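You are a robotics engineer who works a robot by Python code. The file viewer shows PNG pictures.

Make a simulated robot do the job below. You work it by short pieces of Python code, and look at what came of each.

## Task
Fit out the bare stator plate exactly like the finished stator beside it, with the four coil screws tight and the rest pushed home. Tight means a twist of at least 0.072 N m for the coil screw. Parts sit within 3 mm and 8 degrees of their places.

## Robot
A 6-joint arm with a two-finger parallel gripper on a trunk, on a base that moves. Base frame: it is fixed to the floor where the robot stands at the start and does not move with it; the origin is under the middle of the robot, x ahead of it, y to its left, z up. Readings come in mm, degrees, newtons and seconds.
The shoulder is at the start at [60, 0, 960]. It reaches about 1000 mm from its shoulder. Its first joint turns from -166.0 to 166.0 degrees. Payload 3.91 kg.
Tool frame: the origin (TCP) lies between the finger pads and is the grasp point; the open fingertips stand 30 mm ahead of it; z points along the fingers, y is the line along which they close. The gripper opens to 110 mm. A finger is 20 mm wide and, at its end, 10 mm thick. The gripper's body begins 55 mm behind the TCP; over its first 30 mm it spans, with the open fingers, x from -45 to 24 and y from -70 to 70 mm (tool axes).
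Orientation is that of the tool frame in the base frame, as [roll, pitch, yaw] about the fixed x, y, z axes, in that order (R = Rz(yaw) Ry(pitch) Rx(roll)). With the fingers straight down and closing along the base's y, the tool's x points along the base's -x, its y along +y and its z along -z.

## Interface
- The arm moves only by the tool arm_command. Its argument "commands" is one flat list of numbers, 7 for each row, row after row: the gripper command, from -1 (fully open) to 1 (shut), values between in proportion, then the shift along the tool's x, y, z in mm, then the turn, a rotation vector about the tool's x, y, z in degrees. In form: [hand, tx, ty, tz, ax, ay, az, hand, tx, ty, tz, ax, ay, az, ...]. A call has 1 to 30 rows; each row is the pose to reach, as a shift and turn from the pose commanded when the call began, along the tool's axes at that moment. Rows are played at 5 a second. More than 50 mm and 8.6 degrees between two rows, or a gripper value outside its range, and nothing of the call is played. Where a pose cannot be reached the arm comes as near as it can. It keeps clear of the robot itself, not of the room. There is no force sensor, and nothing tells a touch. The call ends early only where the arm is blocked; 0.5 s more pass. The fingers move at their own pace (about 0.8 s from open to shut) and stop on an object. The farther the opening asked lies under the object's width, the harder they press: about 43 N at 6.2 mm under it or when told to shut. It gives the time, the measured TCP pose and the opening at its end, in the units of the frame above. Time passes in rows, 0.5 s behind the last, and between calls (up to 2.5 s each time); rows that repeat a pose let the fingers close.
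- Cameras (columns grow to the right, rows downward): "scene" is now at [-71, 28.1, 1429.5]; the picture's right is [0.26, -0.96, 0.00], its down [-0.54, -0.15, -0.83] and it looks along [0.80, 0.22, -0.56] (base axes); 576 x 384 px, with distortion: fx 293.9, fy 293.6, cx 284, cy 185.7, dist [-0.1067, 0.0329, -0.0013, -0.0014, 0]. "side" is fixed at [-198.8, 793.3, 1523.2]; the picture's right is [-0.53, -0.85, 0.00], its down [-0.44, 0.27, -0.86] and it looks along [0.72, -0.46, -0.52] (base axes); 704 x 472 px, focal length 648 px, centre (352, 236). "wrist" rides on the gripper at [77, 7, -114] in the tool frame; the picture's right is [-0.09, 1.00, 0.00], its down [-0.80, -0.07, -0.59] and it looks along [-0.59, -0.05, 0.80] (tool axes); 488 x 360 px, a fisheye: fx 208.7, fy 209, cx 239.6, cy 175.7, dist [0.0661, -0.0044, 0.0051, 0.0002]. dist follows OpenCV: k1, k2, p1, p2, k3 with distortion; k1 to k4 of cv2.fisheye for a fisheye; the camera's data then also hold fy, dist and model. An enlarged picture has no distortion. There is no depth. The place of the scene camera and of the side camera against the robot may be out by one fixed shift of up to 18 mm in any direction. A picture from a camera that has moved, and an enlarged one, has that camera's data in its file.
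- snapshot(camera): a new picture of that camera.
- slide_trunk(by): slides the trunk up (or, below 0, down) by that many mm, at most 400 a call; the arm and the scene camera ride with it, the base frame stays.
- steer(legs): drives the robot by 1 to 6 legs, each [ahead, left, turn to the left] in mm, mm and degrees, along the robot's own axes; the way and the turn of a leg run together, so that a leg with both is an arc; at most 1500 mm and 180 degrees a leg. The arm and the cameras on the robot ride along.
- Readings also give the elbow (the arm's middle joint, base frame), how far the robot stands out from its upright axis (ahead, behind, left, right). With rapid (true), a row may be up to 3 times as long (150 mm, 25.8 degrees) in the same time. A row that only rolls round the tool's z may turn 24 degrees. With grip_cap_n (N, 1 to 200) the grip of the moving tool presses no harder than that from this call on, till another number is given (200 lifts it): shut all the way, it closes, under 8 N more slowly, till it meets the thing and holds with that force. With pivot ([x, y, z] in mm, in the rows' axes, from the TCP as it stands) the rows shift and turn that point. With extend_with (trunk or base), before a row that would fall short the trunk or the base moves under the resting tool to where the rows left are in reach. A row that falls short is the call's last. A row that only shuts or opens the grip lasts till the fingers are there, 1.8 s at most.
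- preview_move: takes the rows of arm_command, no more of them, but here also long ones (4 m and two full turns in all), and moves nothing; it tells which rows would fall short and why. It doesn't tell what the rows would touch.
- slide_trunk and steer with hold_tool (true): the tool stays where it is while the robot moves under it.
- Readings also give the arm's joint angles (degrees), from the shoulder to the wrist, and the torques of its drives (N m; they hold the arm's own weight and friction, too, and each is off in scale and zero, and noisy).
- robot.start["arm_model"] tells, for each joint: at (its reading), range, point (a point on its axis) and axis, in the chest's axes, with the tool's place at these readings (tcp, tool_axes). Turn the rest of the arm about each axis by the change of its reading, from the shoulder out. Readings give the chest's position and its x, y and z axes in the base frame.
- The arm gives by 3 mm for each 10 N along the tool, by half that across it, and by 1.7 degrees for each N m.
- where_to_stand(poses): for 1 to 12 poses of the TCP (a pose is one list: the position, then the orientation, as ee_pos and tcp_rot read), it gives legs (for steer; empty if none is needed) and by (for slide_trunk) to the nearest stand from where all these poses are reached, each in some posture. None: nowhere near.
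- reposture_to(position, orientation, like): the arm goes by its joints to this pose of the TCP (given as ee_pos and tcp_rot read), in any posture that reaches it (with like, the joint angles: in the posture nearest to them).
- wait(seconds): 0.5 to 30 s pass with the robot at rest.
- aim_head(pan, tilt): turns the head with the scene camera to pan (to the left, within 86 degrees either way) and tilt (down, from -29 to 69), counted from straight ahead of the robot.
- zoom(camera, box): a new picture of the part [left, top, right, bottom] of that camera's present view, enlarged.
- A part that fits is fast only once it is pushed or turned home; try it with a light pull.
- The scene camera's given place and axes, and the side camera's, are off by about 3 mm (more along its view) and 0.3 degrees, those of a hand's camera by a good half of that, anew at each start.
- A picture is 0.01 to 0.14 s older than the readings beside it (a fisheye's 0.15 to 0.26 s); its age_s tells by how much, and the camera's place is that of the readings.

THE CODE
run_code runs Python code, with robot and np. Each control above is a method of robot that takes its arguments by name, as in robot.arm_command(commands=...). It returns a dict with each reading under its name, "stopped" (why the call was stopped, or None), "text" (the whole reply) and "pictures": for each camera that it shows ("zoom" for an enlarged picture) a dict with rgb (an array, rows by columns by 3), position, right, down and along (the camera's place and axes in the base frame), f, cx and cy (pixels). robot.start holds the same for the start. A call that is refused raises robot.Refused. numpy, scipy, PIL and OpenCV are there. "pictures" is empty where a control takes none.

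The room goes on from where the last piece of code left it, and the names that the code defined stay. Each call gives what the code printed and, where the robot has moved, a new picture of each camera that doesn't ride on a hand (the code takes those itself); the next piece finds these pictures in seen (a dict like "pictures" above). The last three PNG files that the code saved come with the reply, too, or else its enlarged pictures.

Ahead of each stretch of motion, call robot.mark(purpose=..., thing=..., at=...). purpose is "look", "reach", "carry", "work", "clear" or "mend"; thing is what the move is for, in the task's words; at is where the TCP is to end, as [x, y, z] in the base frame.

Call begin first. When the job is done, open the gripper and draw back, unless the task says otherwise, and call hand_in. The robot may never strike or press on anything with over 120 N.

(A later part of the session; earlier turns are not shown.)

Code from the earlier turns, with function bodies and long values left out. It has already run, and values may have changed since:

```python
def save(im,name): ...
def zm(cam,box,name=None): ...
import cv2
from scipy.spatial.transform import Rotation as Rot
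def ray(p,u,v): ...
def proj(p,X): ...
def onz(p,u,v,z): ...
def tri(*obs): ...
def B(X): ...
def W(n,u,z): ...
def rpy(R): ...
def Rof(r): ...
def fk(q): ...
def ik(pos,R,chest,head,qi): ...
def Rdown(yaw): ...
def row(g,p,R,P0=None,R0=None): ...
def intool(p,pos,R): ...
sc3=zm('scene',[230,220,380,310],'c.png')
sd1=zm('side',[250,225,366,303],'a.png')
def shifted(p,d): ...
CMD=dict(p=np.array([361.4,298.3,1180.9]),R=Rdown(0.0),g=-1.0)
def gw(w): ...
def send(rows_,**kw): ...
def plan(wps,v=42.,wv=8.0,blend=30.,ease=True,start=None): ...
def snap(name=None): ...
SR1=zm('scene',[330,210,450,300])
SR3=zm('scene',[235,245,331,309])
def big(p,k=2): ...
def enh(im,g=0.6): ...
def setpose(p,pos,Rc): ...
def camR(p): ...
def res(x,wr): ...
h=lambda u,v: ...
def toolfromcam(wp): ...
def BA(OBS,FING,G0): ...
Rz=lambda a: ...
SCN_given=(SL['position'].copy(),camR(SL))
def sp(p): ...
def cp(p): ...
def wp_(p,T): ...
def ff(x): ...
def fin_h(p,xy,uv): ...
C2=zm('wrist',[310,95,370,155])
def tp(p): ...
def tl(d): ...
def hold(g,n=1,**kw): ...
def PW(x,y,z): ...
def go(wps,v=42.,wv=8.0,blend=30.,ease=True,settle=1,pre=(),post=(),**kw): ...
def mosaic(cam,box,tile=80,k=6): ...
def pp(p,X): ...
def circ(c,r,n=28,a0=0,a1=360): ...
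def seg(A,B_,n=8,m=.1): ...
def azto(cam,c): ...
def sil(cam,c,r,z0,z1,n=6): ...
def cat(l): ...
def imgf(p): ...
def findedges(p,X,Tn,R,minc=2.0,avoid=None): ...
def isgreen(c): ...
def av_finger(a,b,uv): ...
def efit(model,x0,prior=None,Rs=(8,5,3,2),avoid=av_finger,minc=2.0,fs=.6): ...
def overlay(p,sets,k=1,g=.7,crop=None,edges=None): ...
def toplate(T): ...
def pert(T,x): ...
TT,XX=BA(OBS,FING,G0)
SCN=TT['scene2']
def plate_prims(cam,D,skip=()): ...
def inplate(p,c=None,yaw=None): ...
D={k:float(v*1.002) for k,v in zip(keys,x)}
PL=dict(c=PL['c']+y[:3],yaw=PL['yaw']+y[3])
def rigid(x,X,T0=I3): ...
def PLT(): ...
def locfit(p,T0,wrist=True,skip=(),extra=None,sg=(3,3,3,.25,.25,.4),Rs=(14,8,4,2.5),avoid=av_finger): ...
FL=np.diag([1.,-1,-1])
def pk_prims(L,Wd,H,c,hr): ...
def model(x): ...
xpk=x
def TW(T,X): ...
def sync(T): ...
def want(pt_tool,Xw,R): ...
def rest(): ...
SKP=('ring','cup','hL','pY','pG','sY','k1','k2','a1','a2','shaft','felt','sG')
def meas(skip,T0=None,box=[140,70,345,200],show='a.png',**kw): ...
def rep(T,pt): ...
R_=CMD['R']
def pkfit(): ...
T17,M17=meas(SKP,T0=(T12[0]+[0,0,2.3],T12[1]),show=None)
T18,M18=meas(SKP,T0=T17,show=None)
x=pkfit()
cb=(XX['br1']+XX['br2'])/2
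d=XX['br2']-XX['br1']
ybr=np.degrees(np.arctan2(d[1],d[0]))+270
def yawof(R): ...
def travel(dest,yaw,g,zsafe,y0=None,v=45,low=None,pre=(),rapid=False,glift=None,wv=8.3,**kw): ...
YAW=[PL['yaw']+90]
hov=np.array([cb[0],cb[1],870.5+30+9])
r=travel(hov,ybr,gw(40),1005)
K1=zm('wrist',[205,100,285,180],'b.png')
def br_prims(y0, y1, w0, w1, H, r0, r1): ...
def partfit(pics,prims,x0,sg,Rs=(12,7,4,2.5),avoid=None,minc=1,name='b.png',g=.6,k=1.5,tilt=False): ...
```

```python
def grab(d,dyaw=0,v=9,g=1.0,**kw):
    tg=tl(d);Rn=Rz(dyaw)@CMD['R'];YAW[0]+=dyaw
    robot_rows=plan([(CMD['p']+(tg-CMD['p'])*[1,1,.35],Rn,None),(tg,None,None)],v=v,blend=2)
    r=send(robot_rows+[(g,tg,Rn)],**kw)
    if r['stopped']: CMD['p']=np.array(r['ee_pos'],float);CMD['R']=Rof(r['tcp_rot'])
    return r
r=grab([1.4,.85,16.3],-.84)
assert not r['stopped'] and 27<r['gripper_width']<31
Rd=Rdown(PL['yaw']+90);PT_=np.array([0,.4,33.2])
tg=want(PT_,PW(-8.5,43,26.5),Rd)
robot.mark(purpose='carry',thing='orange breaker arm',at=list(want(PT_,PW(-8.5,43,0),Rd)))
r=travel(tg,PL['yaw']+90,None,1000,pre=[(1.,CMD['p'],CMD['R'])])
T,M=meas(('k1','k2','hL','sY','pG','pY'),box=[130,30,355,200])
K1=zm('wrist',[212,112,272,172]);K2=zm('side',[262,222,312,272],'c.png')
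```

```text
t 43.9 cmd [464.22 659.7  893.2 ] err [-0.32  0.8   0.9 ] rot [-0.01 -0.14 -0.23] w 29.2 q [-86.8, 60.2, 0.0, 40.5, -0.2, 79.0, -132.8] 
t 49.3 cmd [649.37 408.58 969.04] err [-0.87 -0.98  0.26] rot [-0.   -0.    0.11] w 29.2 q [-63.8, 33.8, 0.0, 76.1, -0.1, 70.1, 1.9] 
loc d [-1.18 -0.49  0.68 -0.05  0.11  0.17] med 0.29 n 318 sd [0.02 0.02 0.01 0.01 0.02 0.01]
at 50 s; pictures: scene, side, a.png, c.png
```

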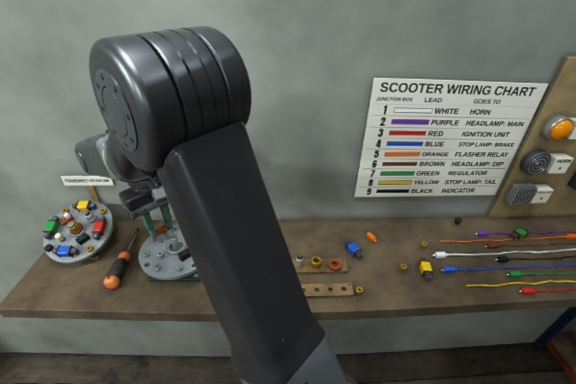

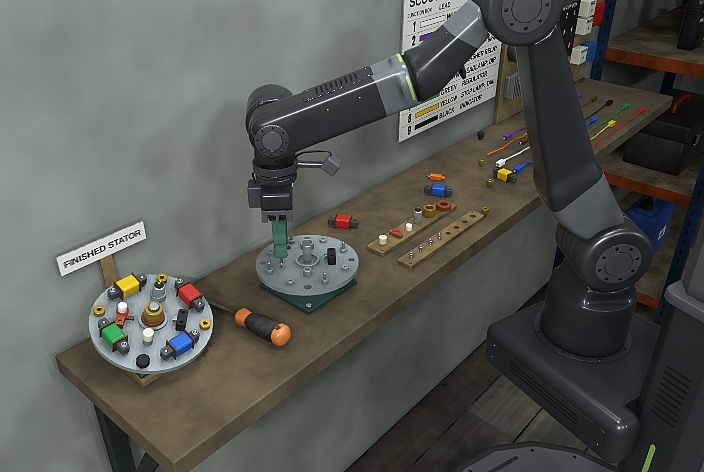

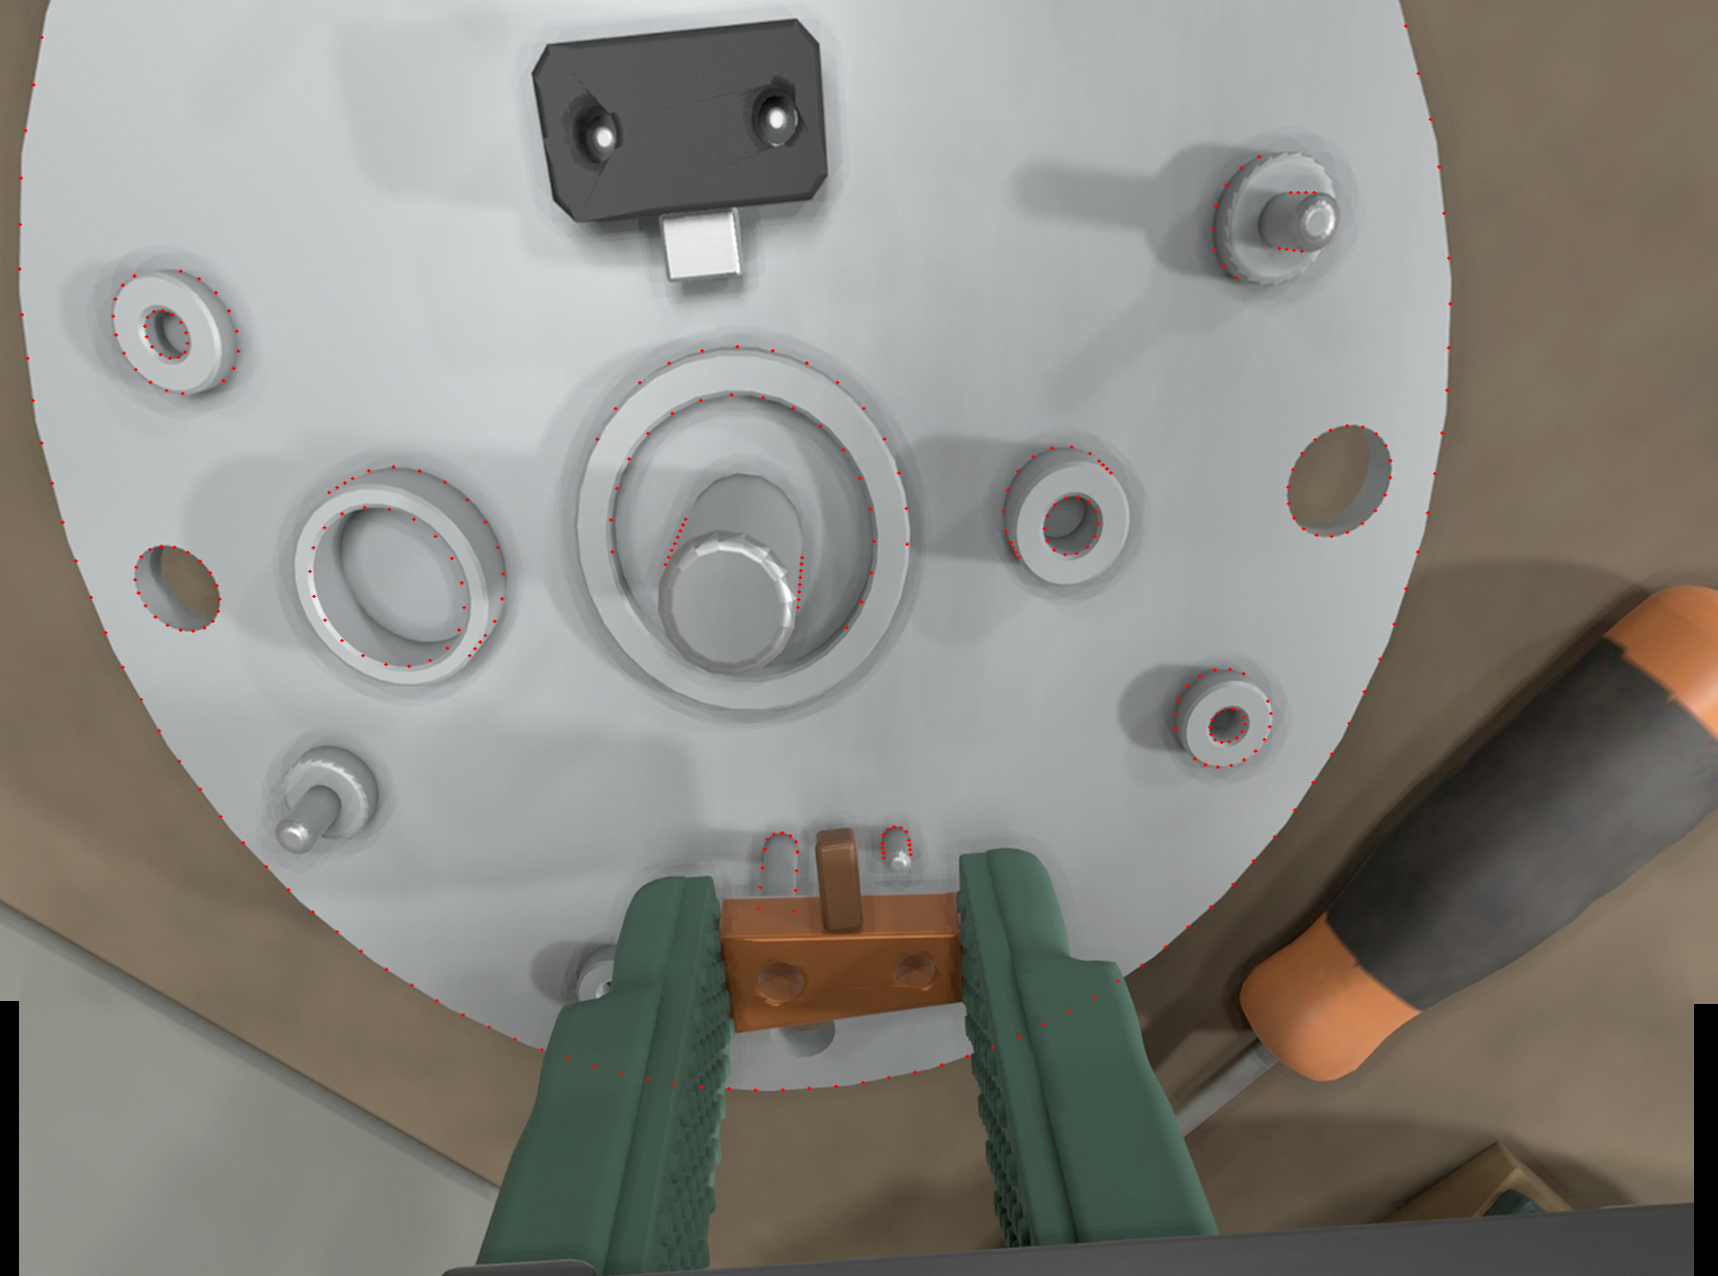

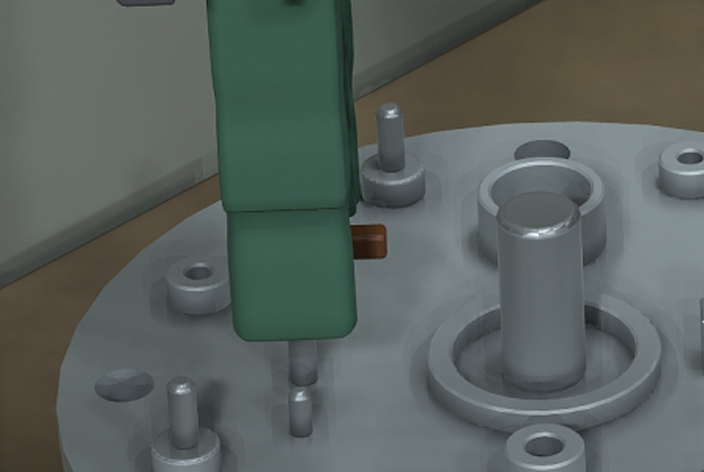

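```python
MB,TB=M,T
kk=['cx','ch','co','ci','ro','ri','rz','fx','fh','fr','fi']
qs=[inplate(wp_(MB,TB)),inplate(sp(sd1))]
def model(x):
    Dd=dict(D);Dd.update(zip(kk,x));o=[]
    for q in qs:
        pr=plate_prims(q['position'],Dd);o.append((q,*cat([pr[k] for k in('cup','ring','felt')])))
    return o
x0=np.array([D[k] for k in kk]);x0[0]=43;x0[1]=11.5;x0[3]=9.4
x,inf=efit(model,x0,lambda x:(x-x0)*.3,Rs=(6,3,2.5));print(dict(zip(kk,x.round(2))),inf['med']);D.update(zip(kk,map(float,x)))
save(overlay(qs[0],[(inf['M'][0][1],(255,0,0))],crop=[250,300,1200,750]),'a.png')
T,inf=locfit(MB,TB,True,('k1','k2','hL','sY','pG','shaft'),Rs=(4,2.5));TB=T
xb=partfit([tp(K1)],lambda cam,d,i:br_prims(*d),[0,.4,22.3,0,15.29,-14.52,6.55,4.6,12.0,3.05,2.44],[3,3,2,3,.1,.1,.1,.1,.5,.1,.1],avoid=av_finger)
rep(T,xb[:3]+[0,0,11]);
```

```text
{'cx': np.float64(42.87), 'ch': np.float64(11.37), 'co': np.float64(11.61), 'ci': np.float64(9.41), 'ro': np.float64(20.87), 'ri': np.float64(16.4), 'rz': np.float64(4.49), 'fx': np.float64(-39.97), 'fh': np.float64(10.47), 'fr': np.float64(6.95), 'fi': np.float64(3.25)} 0.32214212822521554
loc d [ 0.    0.02 -0.02 -0.01  0.    0.01] med 0.17 n 321 sd [0.02 0.02 0.01 0.01 0.01 0.01]
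part [ -1.63   0.45  23.14   1.    15.31 -14.43   6.26   3.96  13.91   3.07   2.56] med 0.42 sd [0.14 0.02 0.24 0.1  0.04 0.04 0.04 0.04 0.05 0.02 0.02]
part at [-9.41 43.59 26.22] rpy [179.93  -0.11 -89.83]
at 50 s; pictures: a.png, b.png
```

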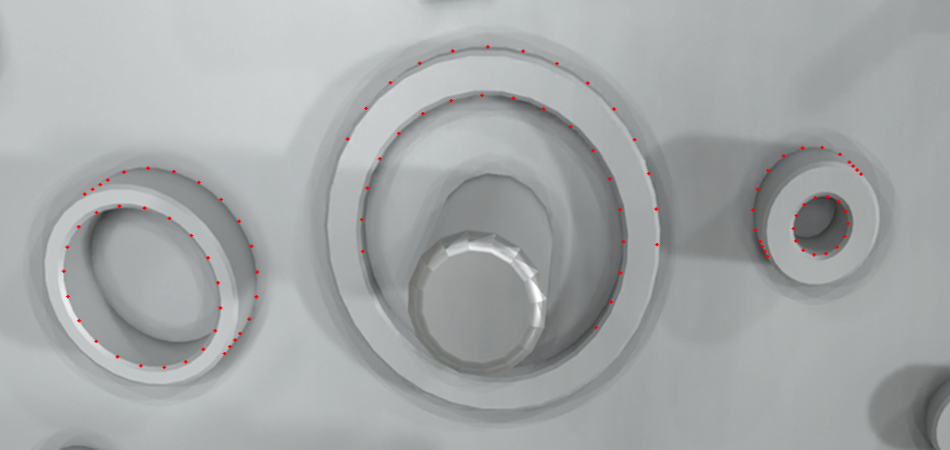

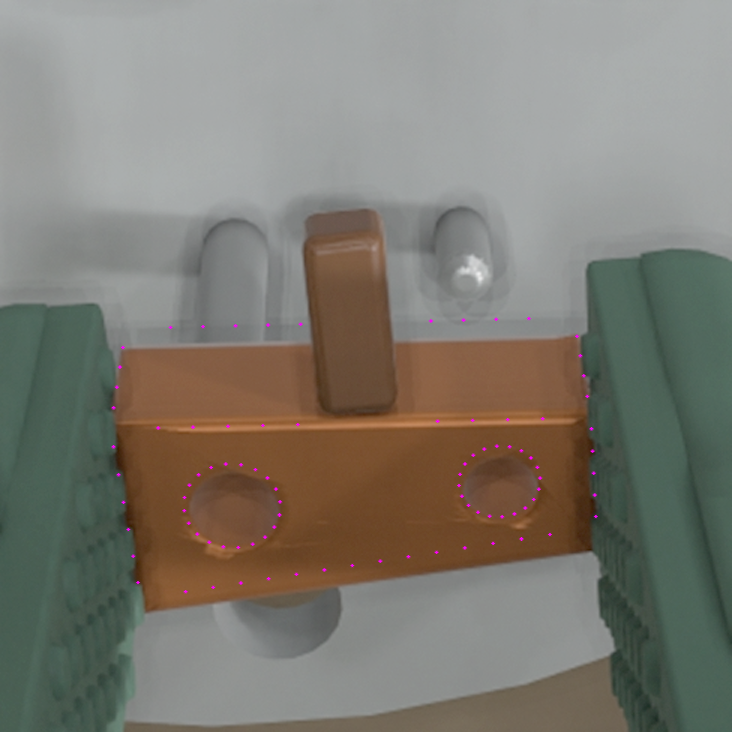

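```python
h0=[onz(tp(K1),u/1.5,v/1.5,22.5) for u,v in [(234,511),(501,490)]];print(h0,np.linalg.norm(h0[0]-h0[1]))
c0=(h0[0]+h0[1])/2
xb=partfit([tp(K1)],lambda cam,d,i:br_prims(*d),[c0[0],c0[1],22.5,0,15.29,-14.52,6.55,4.6,11.5,3.05,2.44],[3,3,2,3,.1,.1,.2,.2,.5,.1,.1],avoid=av_finger,Rs=(7,4,2.5))
rep(T,xb[:3]+[0,0,11]);
```

```text
[array([-1.77, -7.91, 22.5 ]), array([-1.72,  8.99, 22.5 ])] 16.903175220111226
part [ -2.37   0.48  23.24   0.15  15.49 -14.17   6.74   4.87  10.82   2.91   2.41] med 0.37 sd [0.09 0.01 0.16 0.05 0.03 0.02 0.02 0.02 0.03 0.01 0.01]
part at [-9.44 44.33 26.11] rpy [179.93  -0.11 -89.83]
at 50 s; pictures: b.png
```

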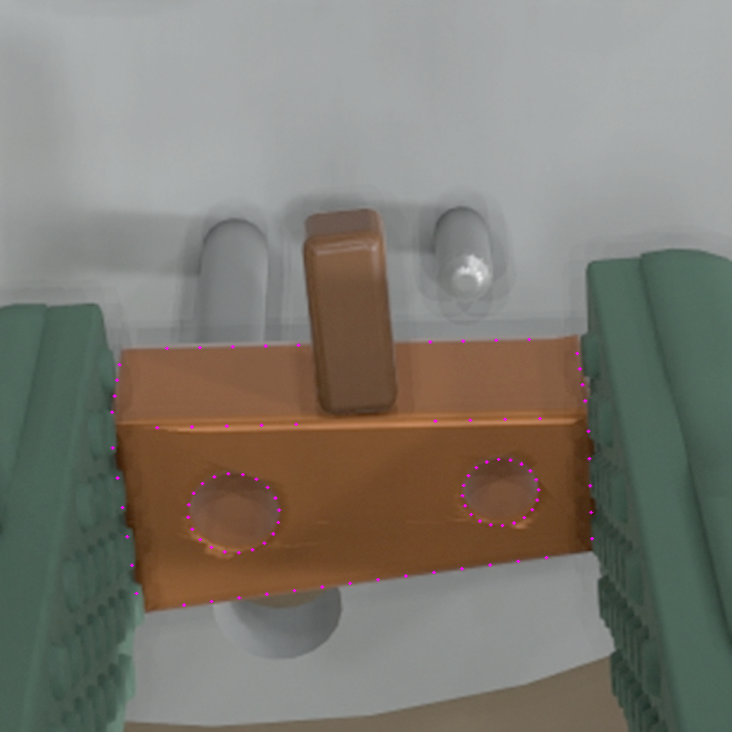

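```python
def scene_loc(skip=(),box=[132,212,222,292],extra=None):
    p=zm('scene',box);dR=SCN[1]@SCN_given[1].T
    T0=(p['position']+(SCN[0]-SCN_given[0]),dR@camR(p))
    T,inf=locfit(p,T0,False,skip,extra,sg=(1.5,1.5,1.5,.15,.15,.15),Rs=(6,3,2));return T,p,inf
Ts,ps_,inf=scene_loc(('hC','hL','sY','pY','sR','cup','a1','a2','k1','k2','pR'))
save(overlay(inf['M'][0][0],[(inf['X'],(255,0,0))],k=2),'a.png')
def intl(p,T): return setpose(p,T[1].T@(p['position']-T[0]),T[1].T@np.stack([p['right'],p['down'],p['along']],1))
K3=zm('scene',[150,218,186,242]);q3=intl(setpose(K3,*Ts),T)
X,_=br_prims(*xb[4:]);X=X@(FL@Rz(xb[3])).T+xb[:3]
save(overlay(q3,[(X,(255,0,255))],k=1.5),'b.png')
```

```text
loc d [ 3.7   1.01  0.91 -0.08  0.14  0.23] med 0.22 n 239 sd [0.58 0.44 0.66 0.05 0.05 0.04]
at 50 s; pictures: a.png, b.png
```

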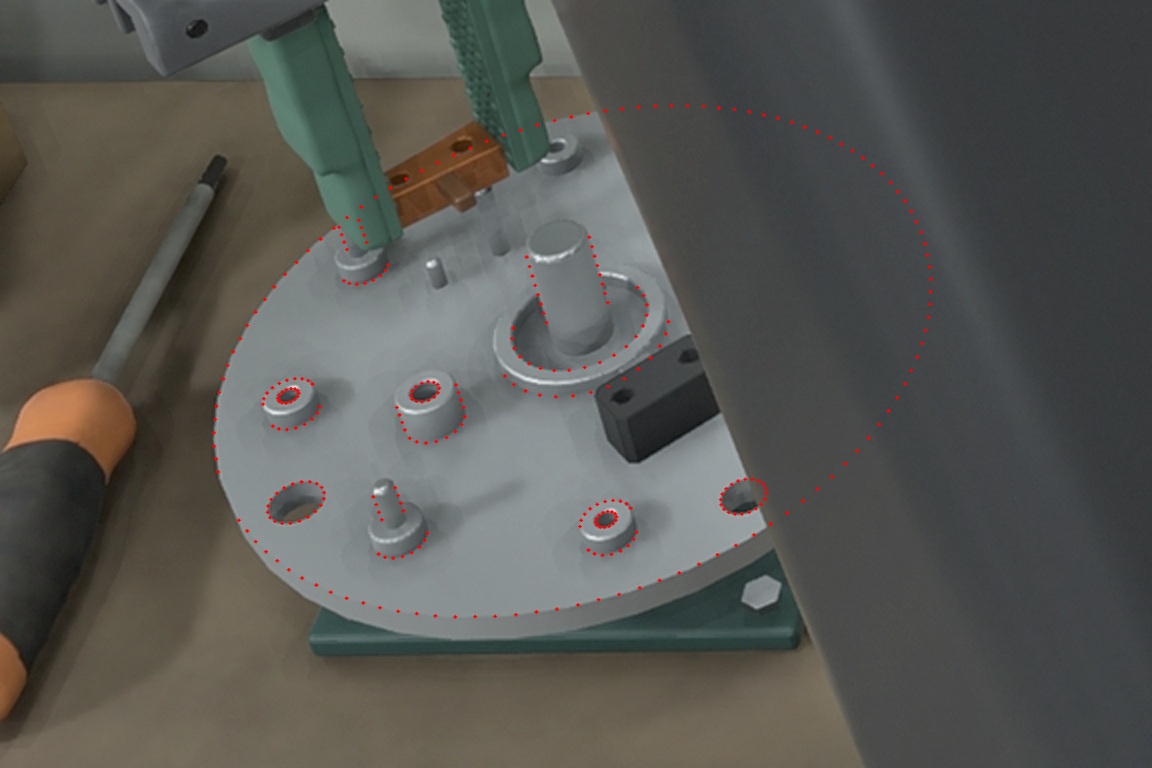

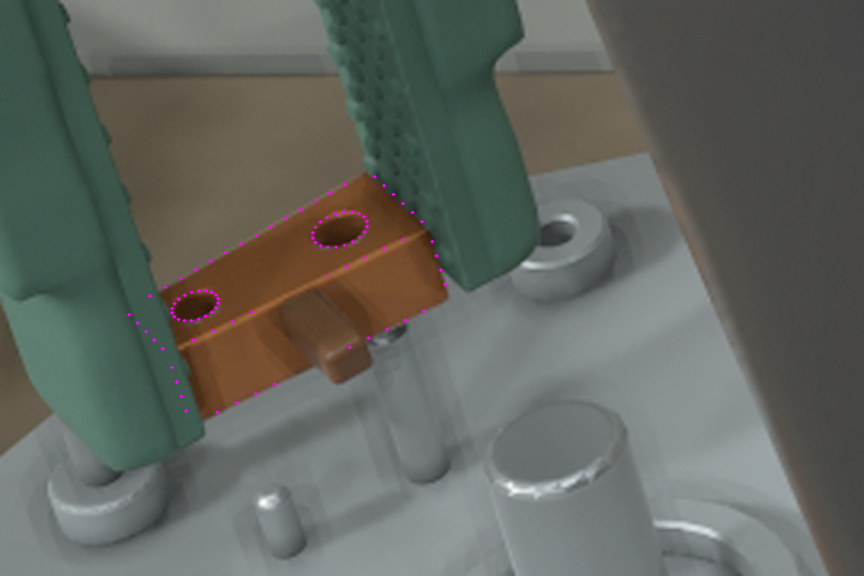

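```python
def insert(T,pt,xy,zs,g=None,dyaw=0,zcheck=2.8,**kw):
    """pt: part's point in tool; zs: list of stages, each a list of heights (plate frame)"""
    if T is not None: sync(T)
    R=Rz(dyaw)@CMD['R'];g=CMD['g'] if g is None else g
    for i,st_ in enumerate(zs):
        r=send([(g,want(pt,PW(xy[0],xy[1],z),R),R) for z in st_],**kw)
        dz=r['ee_pos'][2]-CMD['p'][2]
        if r['stopped']:
            CMD['p']=np.array(r['ee_pos'],float);CMD['R']=Rof(r['tcp_rot']);print('BLOCKED');return r,False
        if i<len(zs)-1 and dz>zcheck: print('HANGS',dz);return r,False
    return r,True
PT_=np.array([-2.45,.48,34.3])
robot.mark(purpose='work',thing='orange breaker arm',at=list(want(PT_,PW(-8.5,43,0),CMD['R'])))
r,ok=insert(T,PT_,(-8.5,43),[(25,23,20,16),(11,7,3,-1,-4)],dyaw=-.3);r=rest();print(r['joint torques'])
T,M=meas(('k1','k2','hL','sY','pG','shaft','a1','a2'),T0=(want(PT_,PW(-8.5,43,.3),CMD['R']),CMD['R']),box=[130,30,355,200],show=None)
K1=zm('wrist',[212,112,272,172])
xb=partfit([tp(K1)],lambda cam,d,i:br_prims(*d),xb,[3,3,2,3]+[.01]*7,avoid=av_finger,Rs=(7,4,2.5));rep(T,xb[:3]+[0,0,11]);
```

```text
t 50.9 cmd [648.34 406.43 959.64] err [ 0.66  0.57 -0.04] rot [-0.33 -0.01 -0.27] w 29.2 q [-63.6, 34.6, 0.0, 76.6, -0.1, 69.2, 2.2] 
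t 52.0 cmd [648.34 406.43 939.64] err [ 0.06 -0.13  4.16] rot [-0.11 -0.02 -0.17] w 29.2 q [-63.6, 35.8, 0.0, 77.7, 0.0, 66.8, 2.0] 
[-0.58, -12.98, -0.28, -6.12, -0.41, -1.28, 0.11]
loc d [ 0.33  0.47 -0.1  -0.14  0.19 -0.11] med 0.23 n 276 sd [0.01 0.01 0.01 0.01 0.01 0.01]
part [ -2.15   0.52  22.86   0.06  15.49 -14.17   6.75   4.87  10.82   2.91   2.41] med 0.46 sd [0.06 0.01 0.1  0.05 0.01 0.01 0.01 0.01 0.01 0.01 0.01]
part at [-8.53 43.15  0.64] rpy [179.83  -0.32 -90.24]
at 53 s; pictures: scene, side, b.png
```

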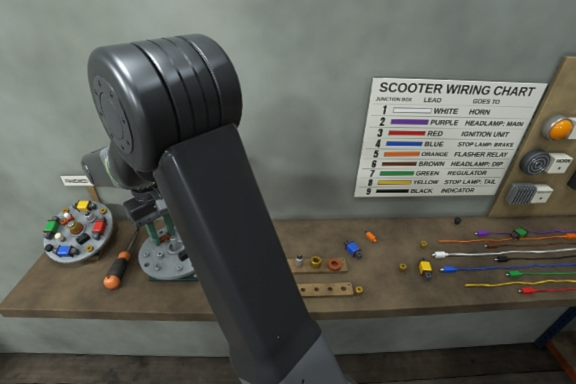

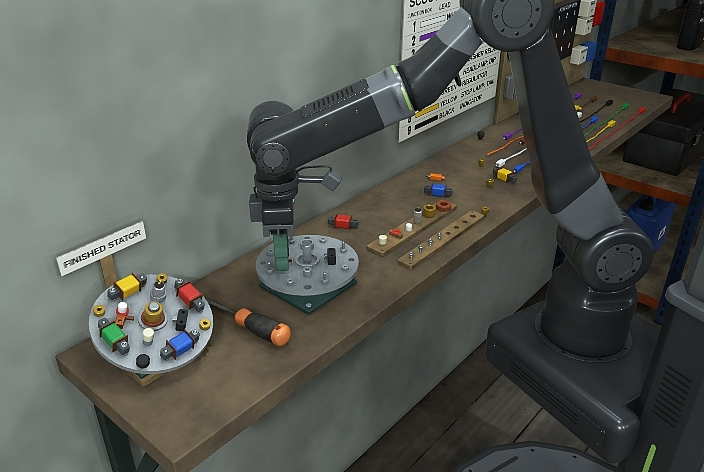

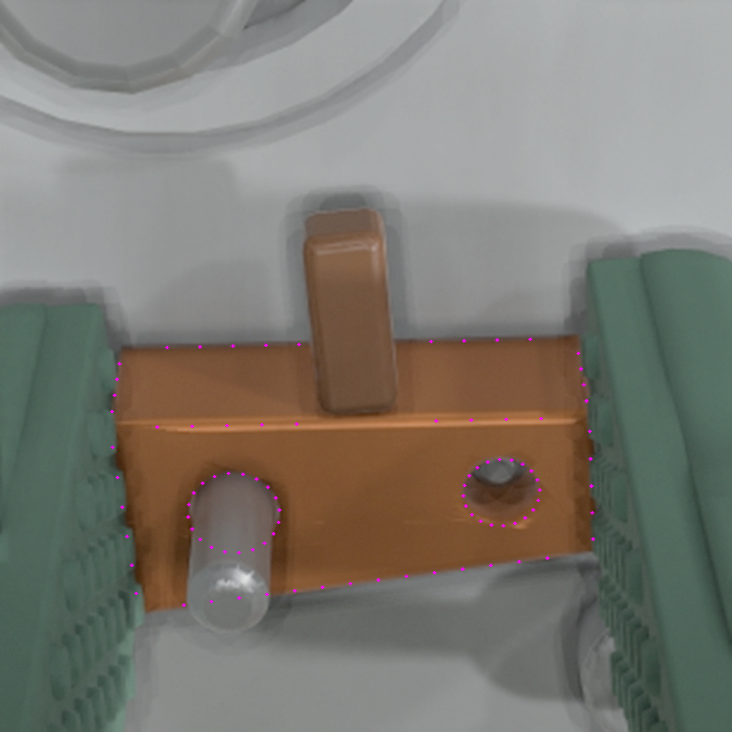

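```python
U1=zm('side',[368,198,458,258],'a.png');U2=zm('side',[395,200,500,275],'b.png')
save(big(SR3),'c.png')
```

```text
at 53 s; pictures: a.png, b.png, c.png
```

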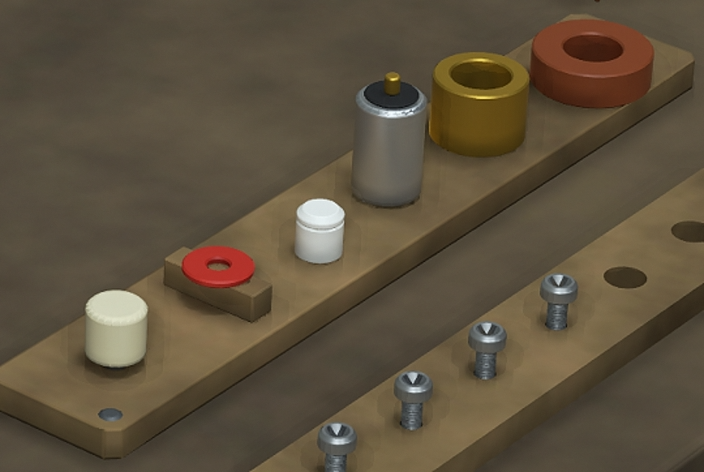

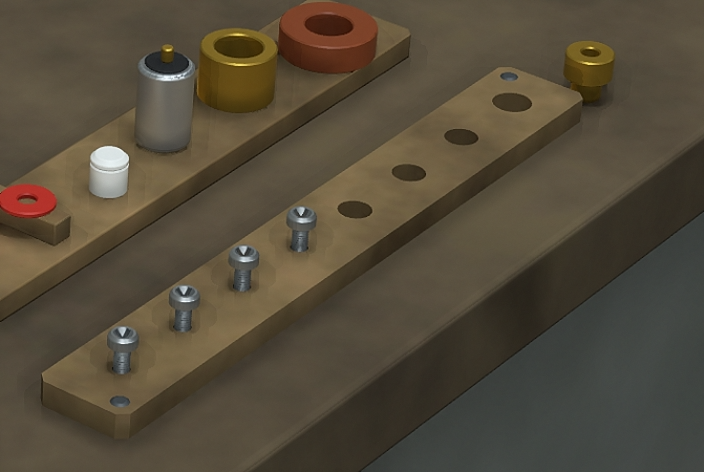

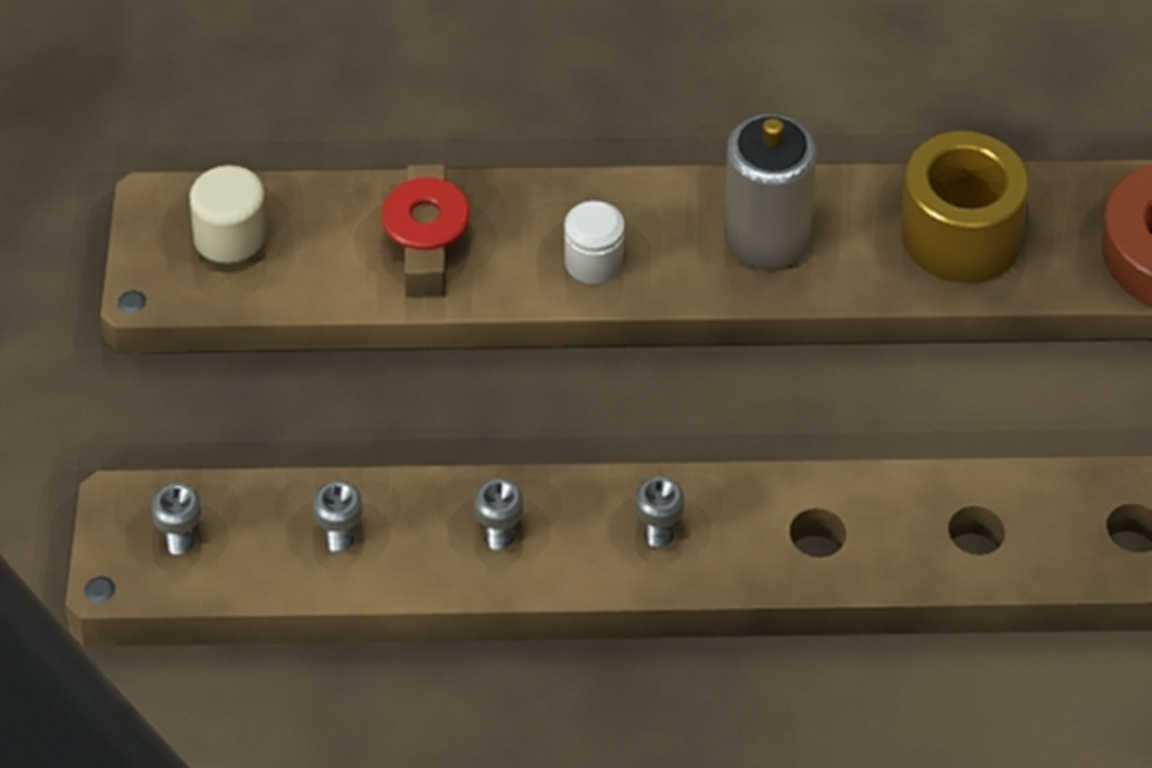

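```python
U3=zm('side',[415,140,535,220],'a.png');U4=zm('side',[465,100,555,160],'b.png');U5=zm('side',[315,200,375,240])
save(np.hstack([cv2.resize(U5['rgb'],(573,384)),sc3['rgb']]),'c.png')
tr=dict(felt=((U1,116,305),(SR3,*h(227,193))),wash=((U1,219,264),(SR3,*h(425,210))),cap=((U1,320,210),(SR3,*h(594,221))),cond=((U1,391,94),(SR3,*h(772,146))),sleeve=((U1,480,76),(SR3,*h(966,172))),
 seal=((U1,592,46),(SR1,52,218)),s1=((U2,122,335),(SR3,*h(176,499))),s2=((U2,184,294),(SR3,*h(338,497))),s3=((U2,244,254),(SR3,*h(499,495))),s4=((U2,302,215),(SR3,*h(660,492))),
 hole1=((U2,355,209),(SR3,*h(818,532))),nail=((U2,120,401),(SR3,*h(99,589))),nail2=((U1,110,414),(SR3,*h(131,301))),b3=((U2,589,51),(SR1,156,326)))
PARTS={}
for k,(a,b) in tr.items():
    X,e=tri((sp(a[0]),*a[1:]),(cp(b[0]),*b[1:]));PARTS[k]=X;print(k,X,B(X),e)
```

```text
felt [669.66 187.83 882.61] [695.47  -7.67 882.61] [0.84, 0.84]
wash [680.99 149.45 876.52] [695.56 -47.68 876.52] [0.62, 0.62]
cap [685.91 115.09 878.75] [690.65 -82.05 878.75] [0.83, 0.83]
cond [701.31  82.24 894.71] [ 696.2  -117.9   894.71] [1.18, 1.18]
sleeve [713.73  44.06 883.9 ] [ 697.41 -158.03  883.9 ] [0.35, 0.35]
seal [719.76   0.77 876.9 ] [ 691.04 -201.27  876.9 ] [1.26, 1.26]
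s1 [601.2  172.74 878.41] [625.52  -2.94 878.41] [0.59, 0.59]
s2 [609.82 143.84 878.24] [625.68 -33.1  878.24] [0.58, 0.58]
s3 [618.33 115.03 878.25] [625.76 -63.14 878.25] [0.6, 0.6]
s4 [626.98  86.2  878.31] [625.97 -93.23 878.31] [0.57, 0.57]
hole1 [635.26  57.36 866.74] [ 625.83 -123.25  866.74] [1.02, 1.02]
nail [586.82 183.2  867.16] [614.65  11.14 867.16] [0.79, 0.79]
nail2 [650.55 202.22 866.9 ] [681.16  11.51 866.9 ] [0.66, 0.66]
b3 [662.69 -62.28 874.8 ] [ 618.57 -245.77  874.8 ] [1.44, 1.44]
at 53 s; pictures: a.png, b.png, c.png
```

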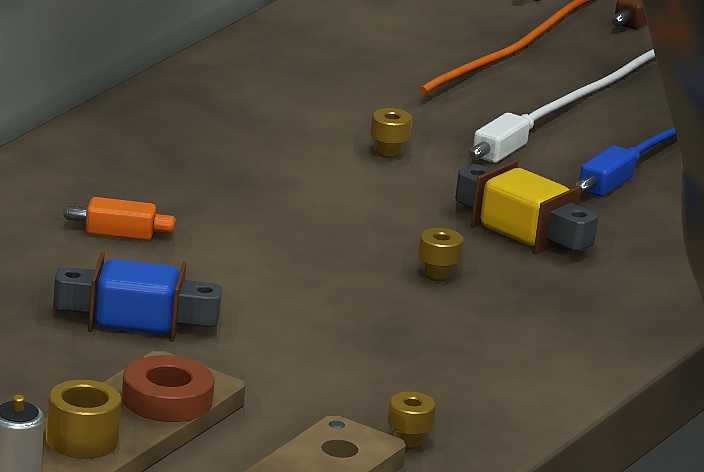

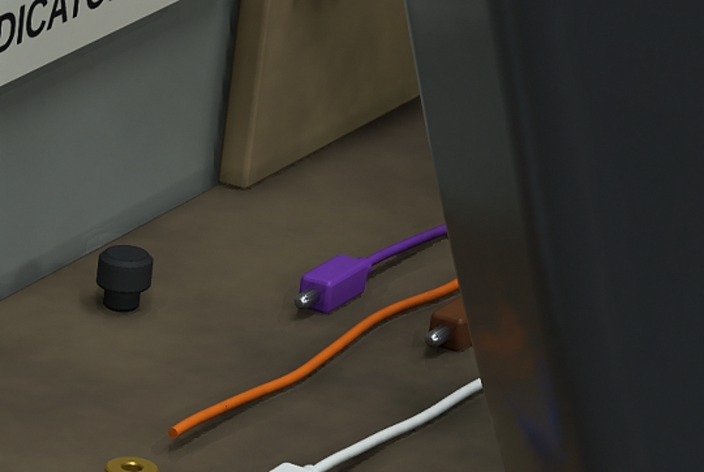

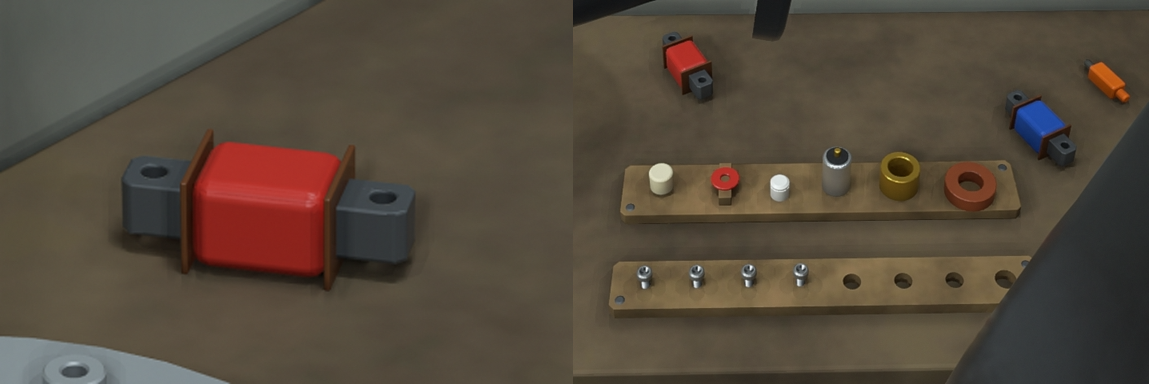

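```python
R_=CMD['R']
r=send([(1.,want(PT_,PW(-8.5,43,z),R_),R_) for z in (-8,-8,-1)])
robot.mark(purpose='clear',thing='orange breaker arm',at=list(CMD['p']+[0,0,50]))
r=send([(gw(36),CMD['p'],R_)])
YB=16.6
hov=PARTS['wash']+[0,0,30+7]
robot.mark(purpose='reach',thing='red washer',at=list(hov-[0,0,10]))
r=travel(hov,YB,gw(27),995)
def rnd_prims(cam,segs,holes=(),near=True,arc=85):
    """segs: (r,ztop,zbot,flags) flags: f far top arc, n near top arc, s silhouettes, b bottom near arc"""
    az=azto(cam,(0,0));o=[]
    for r_,z0,z1,fl in segs:
        if 'f' in fl: o.append(circ((0,0,z0),r_,18,az+180-arc,az+180+arc))
        if 'n' in fl: o.append(circ((0,0,z0),r_,14,az-arc+10,az+arc-10))
        if 's' in fl: o.append(sil(cam,(0,0),r_,z0-.15*(z0-z1),z1+.1*(z0-z1),6))
        if 'b' in fl: o.append(circ((0,0,z1),r_,18,az-arc,az+arc))
    for r_,z in holes: o.append(circ((0,0,z),r_,22))
    return cat(o)
def zat(cam,X,half,T=None):
    base=robot.snapshot(camera=cam)['pictures'][cam]
    q=wp_(base,T) if cam=='wrist' else sp(base) if cam=='side' else setpose(base,*(T or SCN))
    u,v=proj(q,X);H,Wd=base['rgb'].shape[:2];u=int(np.clip(u,half,Wd-half));v=int(np.clip(v,half,H-half))
    return zm(cam,[u-half,v-half,u+half,v+half])
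K1=zm('wrist',[212,105,272,165],'a.png');K2=zat('side',PARTS['wash'],20);save(K2['rgb'],'b.png')
```

```text
t 53.4 cmd [648.34 406.43 942.64] err [ 0.06 -0.13  1.16] rot [-0.33 -0.01 -0.17] w 29.2 q [-63.6, 35.7, 0.0, 77.7, 0.0, 67.0, 2.1] 
t 54.2 cmd [648.34 406.43 942.64] err [ 0.76  1.57 -0.64] rot [ 0.06 -0.34 -0.17] w 36.1 q [-63.6, 35.5, 0.0, 78.0, -0.1, 66.1, 2.1] 
t 56.6 cmd [680.99 149.45 913.52] err [ 2.01  0.05 -1.82] rot [-0.07 -0.12 -0.1 ] w 27.2 q [-39.3, 21.5, 0.0, 106.5, -0.2, 51.8, 22.9]
at 57 s; pictures: scene, side, a.png, b.png
```

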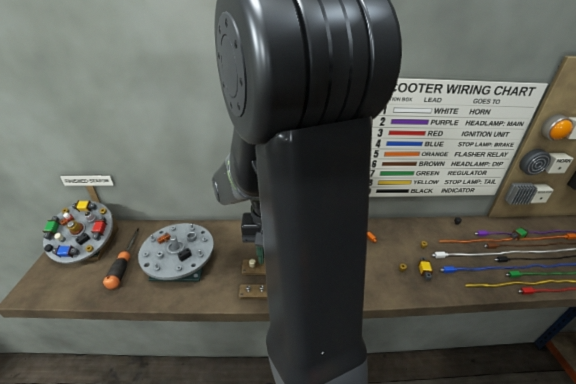

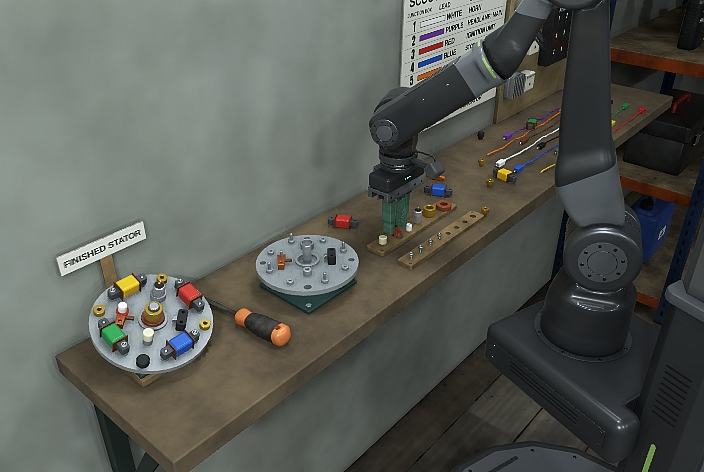

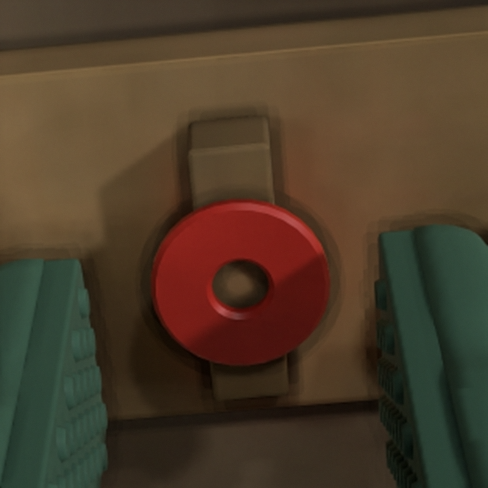

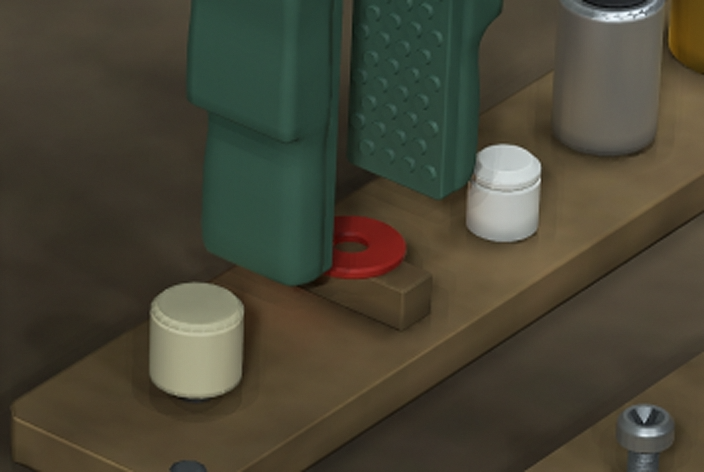

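```python
def pad_prims(cam,wd,zt=(4,28)):
    # cam in tool frame
    sy=1 if cam[1]>0 else -1;sx=1 if cam[0]>0 else -1;yy=wd/2+.83
    o=[seg((-sx*9.8,-sy*yy,zt[0]),(-sx*9.8,-sy*yy,zt[1]),8,0),seg((-9,-sy*yy,30),(9,-sy*yy,30),8,0),seg((sx*9.8,sy*yy,zt[0]),(sx*9.8,sy*yy,zt[1]),8,0),seg((sx*9.7,-sy*(yy+.8),30),(sx*9.7,-sy*(yy+2.8),30),3,0)]
    return cat(o)
def notgreen(a,b,uv): return isgreen(a)==isgreen(b)
def side_tool(p,wd,T0=None,Rs=(16,9,5,3)):
    T0=T0 or (CMD['p'],CMD['R']);imgf(p);X,Tn=pad_prims(intl(sp(p),T0)['position'],wd)
    x,inf=efit(lambda x:[(intl(sp(p),(T0[0]+x,T0[1])),X,Tn)],np.zeros(3),lambda x:x*.3,Rs=Rs,avoid=notgreen);print('side tool d',x,'med',round(inf['med'],2),inf['n'])
    return (T0[0]+x,T0[1]),X
def montage(items,name,k=1.5,g=.7):
    ims=[overlay(p,[(X,(255,0,255))],k=k,g=g) for p,X in items];hh=max(i.shape[0] for i in ims)
    save(np.hstack([np.pad(i,((0,hh-i.shape[0]),(0,0),(0,0))) for i in ims]),name)
Th,Xp=side_tool(K2,r['gripper_width']);q2=intl(sp(K2),Th)
X0,e=tri((tp(K1),240,288),(q2,351,243));print(X0,e)
wash=lambda cam,d,i:rnd_prims(cam,[(d[0]-.3,0,0,'f'),(d[0],-.4,-d[1]+.3,'b')],[(d[2],0)])
xw=partfit([tp(K1),q2],wash,[*X0,0,8.2,2,2.9],[2,2,2,.01,1,.5,.5],avoid=av_finger,Rs=(8,5,3))
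montage([(q2,Xp)],'a.png')
```

```text
side tool d [ 1.54  2.17 -1.19] med 0.4 27
[ 3.19  0.61 33.9 ] [0.1, 0.1]
part [ 3.1   0.63 34.09  0.    9.04  1.46  2.74] med 0.44 sd [0.01 0.01 0.02 0.01 0.01 0.03 0.01]
at 57 s; pictures: b.png, a.png
```

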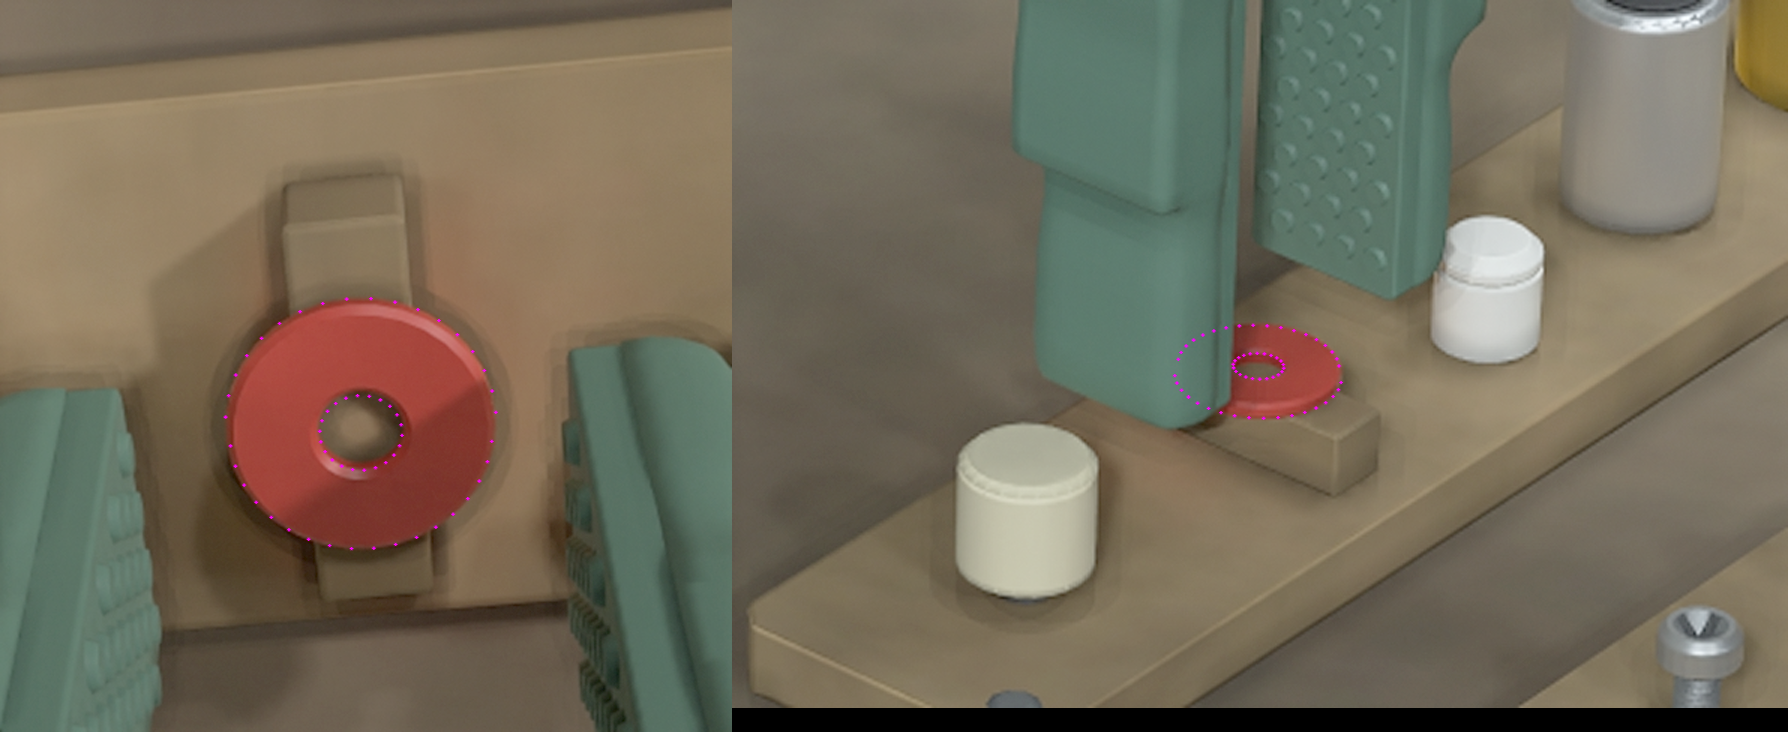

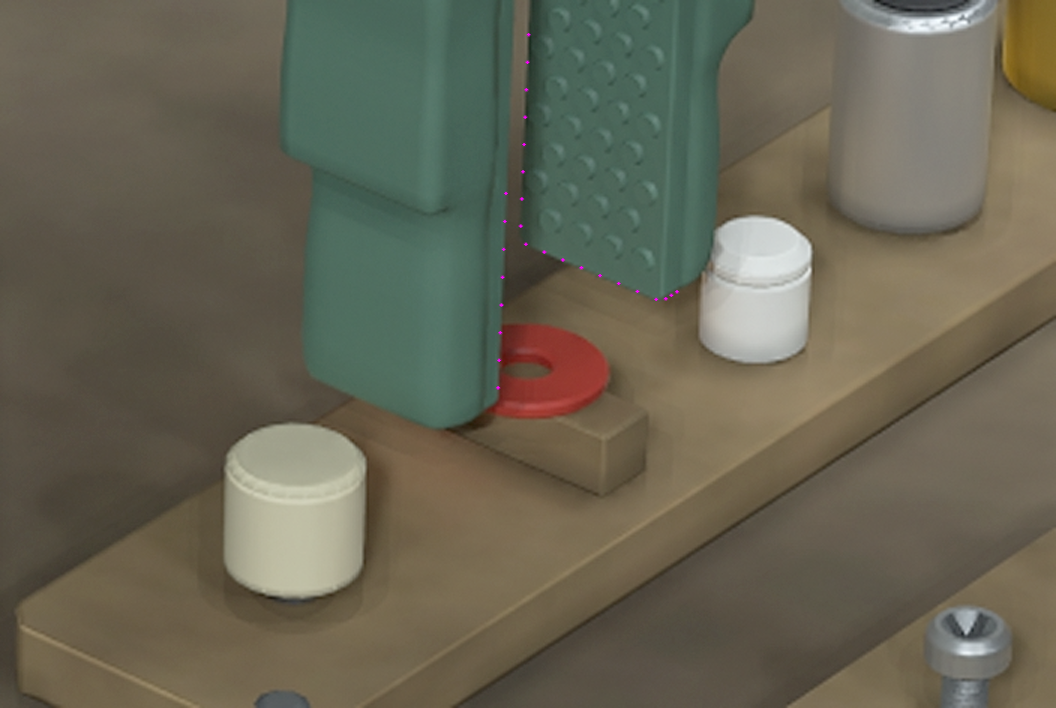

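```python
def sync(T,k=.4):
    CMD['p']=T[0].copy();dr=Rot.from_matrix(T[1]@CMD['R'].T).as_rotvec();CMD['R']=Rot.from_rotvec(k*dr).as_matrix()@CMD['R']
CMD['p']=CMD['p']+np.array([1.8,1.,-1.6]);CMD['R']=Rot.from_rotvec(np.radians([-.12,-.1,-.15])).as_matrix()@CMD['R']
r=grab([3.1,.63,7.5],0,grip_cap_n=15)
assert not r['stopped'] and 16<r['gripper_width']<19
Rd=Rdown(YB);PT_=np.array([0,0,28.2])
tg=want(PT_,PW(0,43,27),Rd)
robot.mark(purpose='carry',thing='red washer',at=list(want(PT_,PW(0,43,13.5),Rd)))
r=travel(tg,YB,None,995,pre=[(1.,CMD['p'],CMD['R'])])
T,M=meas(('k1','k2','a2','a1','shaft'),box=[120,30,355,200])
K1=zm('wrist',[212,112,272,172]);K2=zat('side',TW(T,PT_),20);save(np.hstack([K1['rgb'][:472],K2['rgb']]),'b.png')
```

```text
t 59.8 cmd [679.65 150.16 904.42] err [-1.55 -0.26 -0.02] rot [0.15 0.   0.05] w 17.1 q [-39.6, 21.8, 0.0, 107.5, 0.0, 50.5, 22.9] 
t 63.2 cmd [656.51 404.76 964.54] err [-1.11 -0.36 -1.04] rot [ 0.  -0.  -0.1] w 17.1 q [-62.8, 34.3, 0.0, 76.2, 0.0, 69.4, 46.2] 
loc d [-1.35  0.13  0.24  0.19  0.1   0.01] med 0.31 n 391 sd [0.01 0.02 0.02 0.01 0.01 0.  ]
at 64 s; pictures: scene, side, a.png, b.png
```

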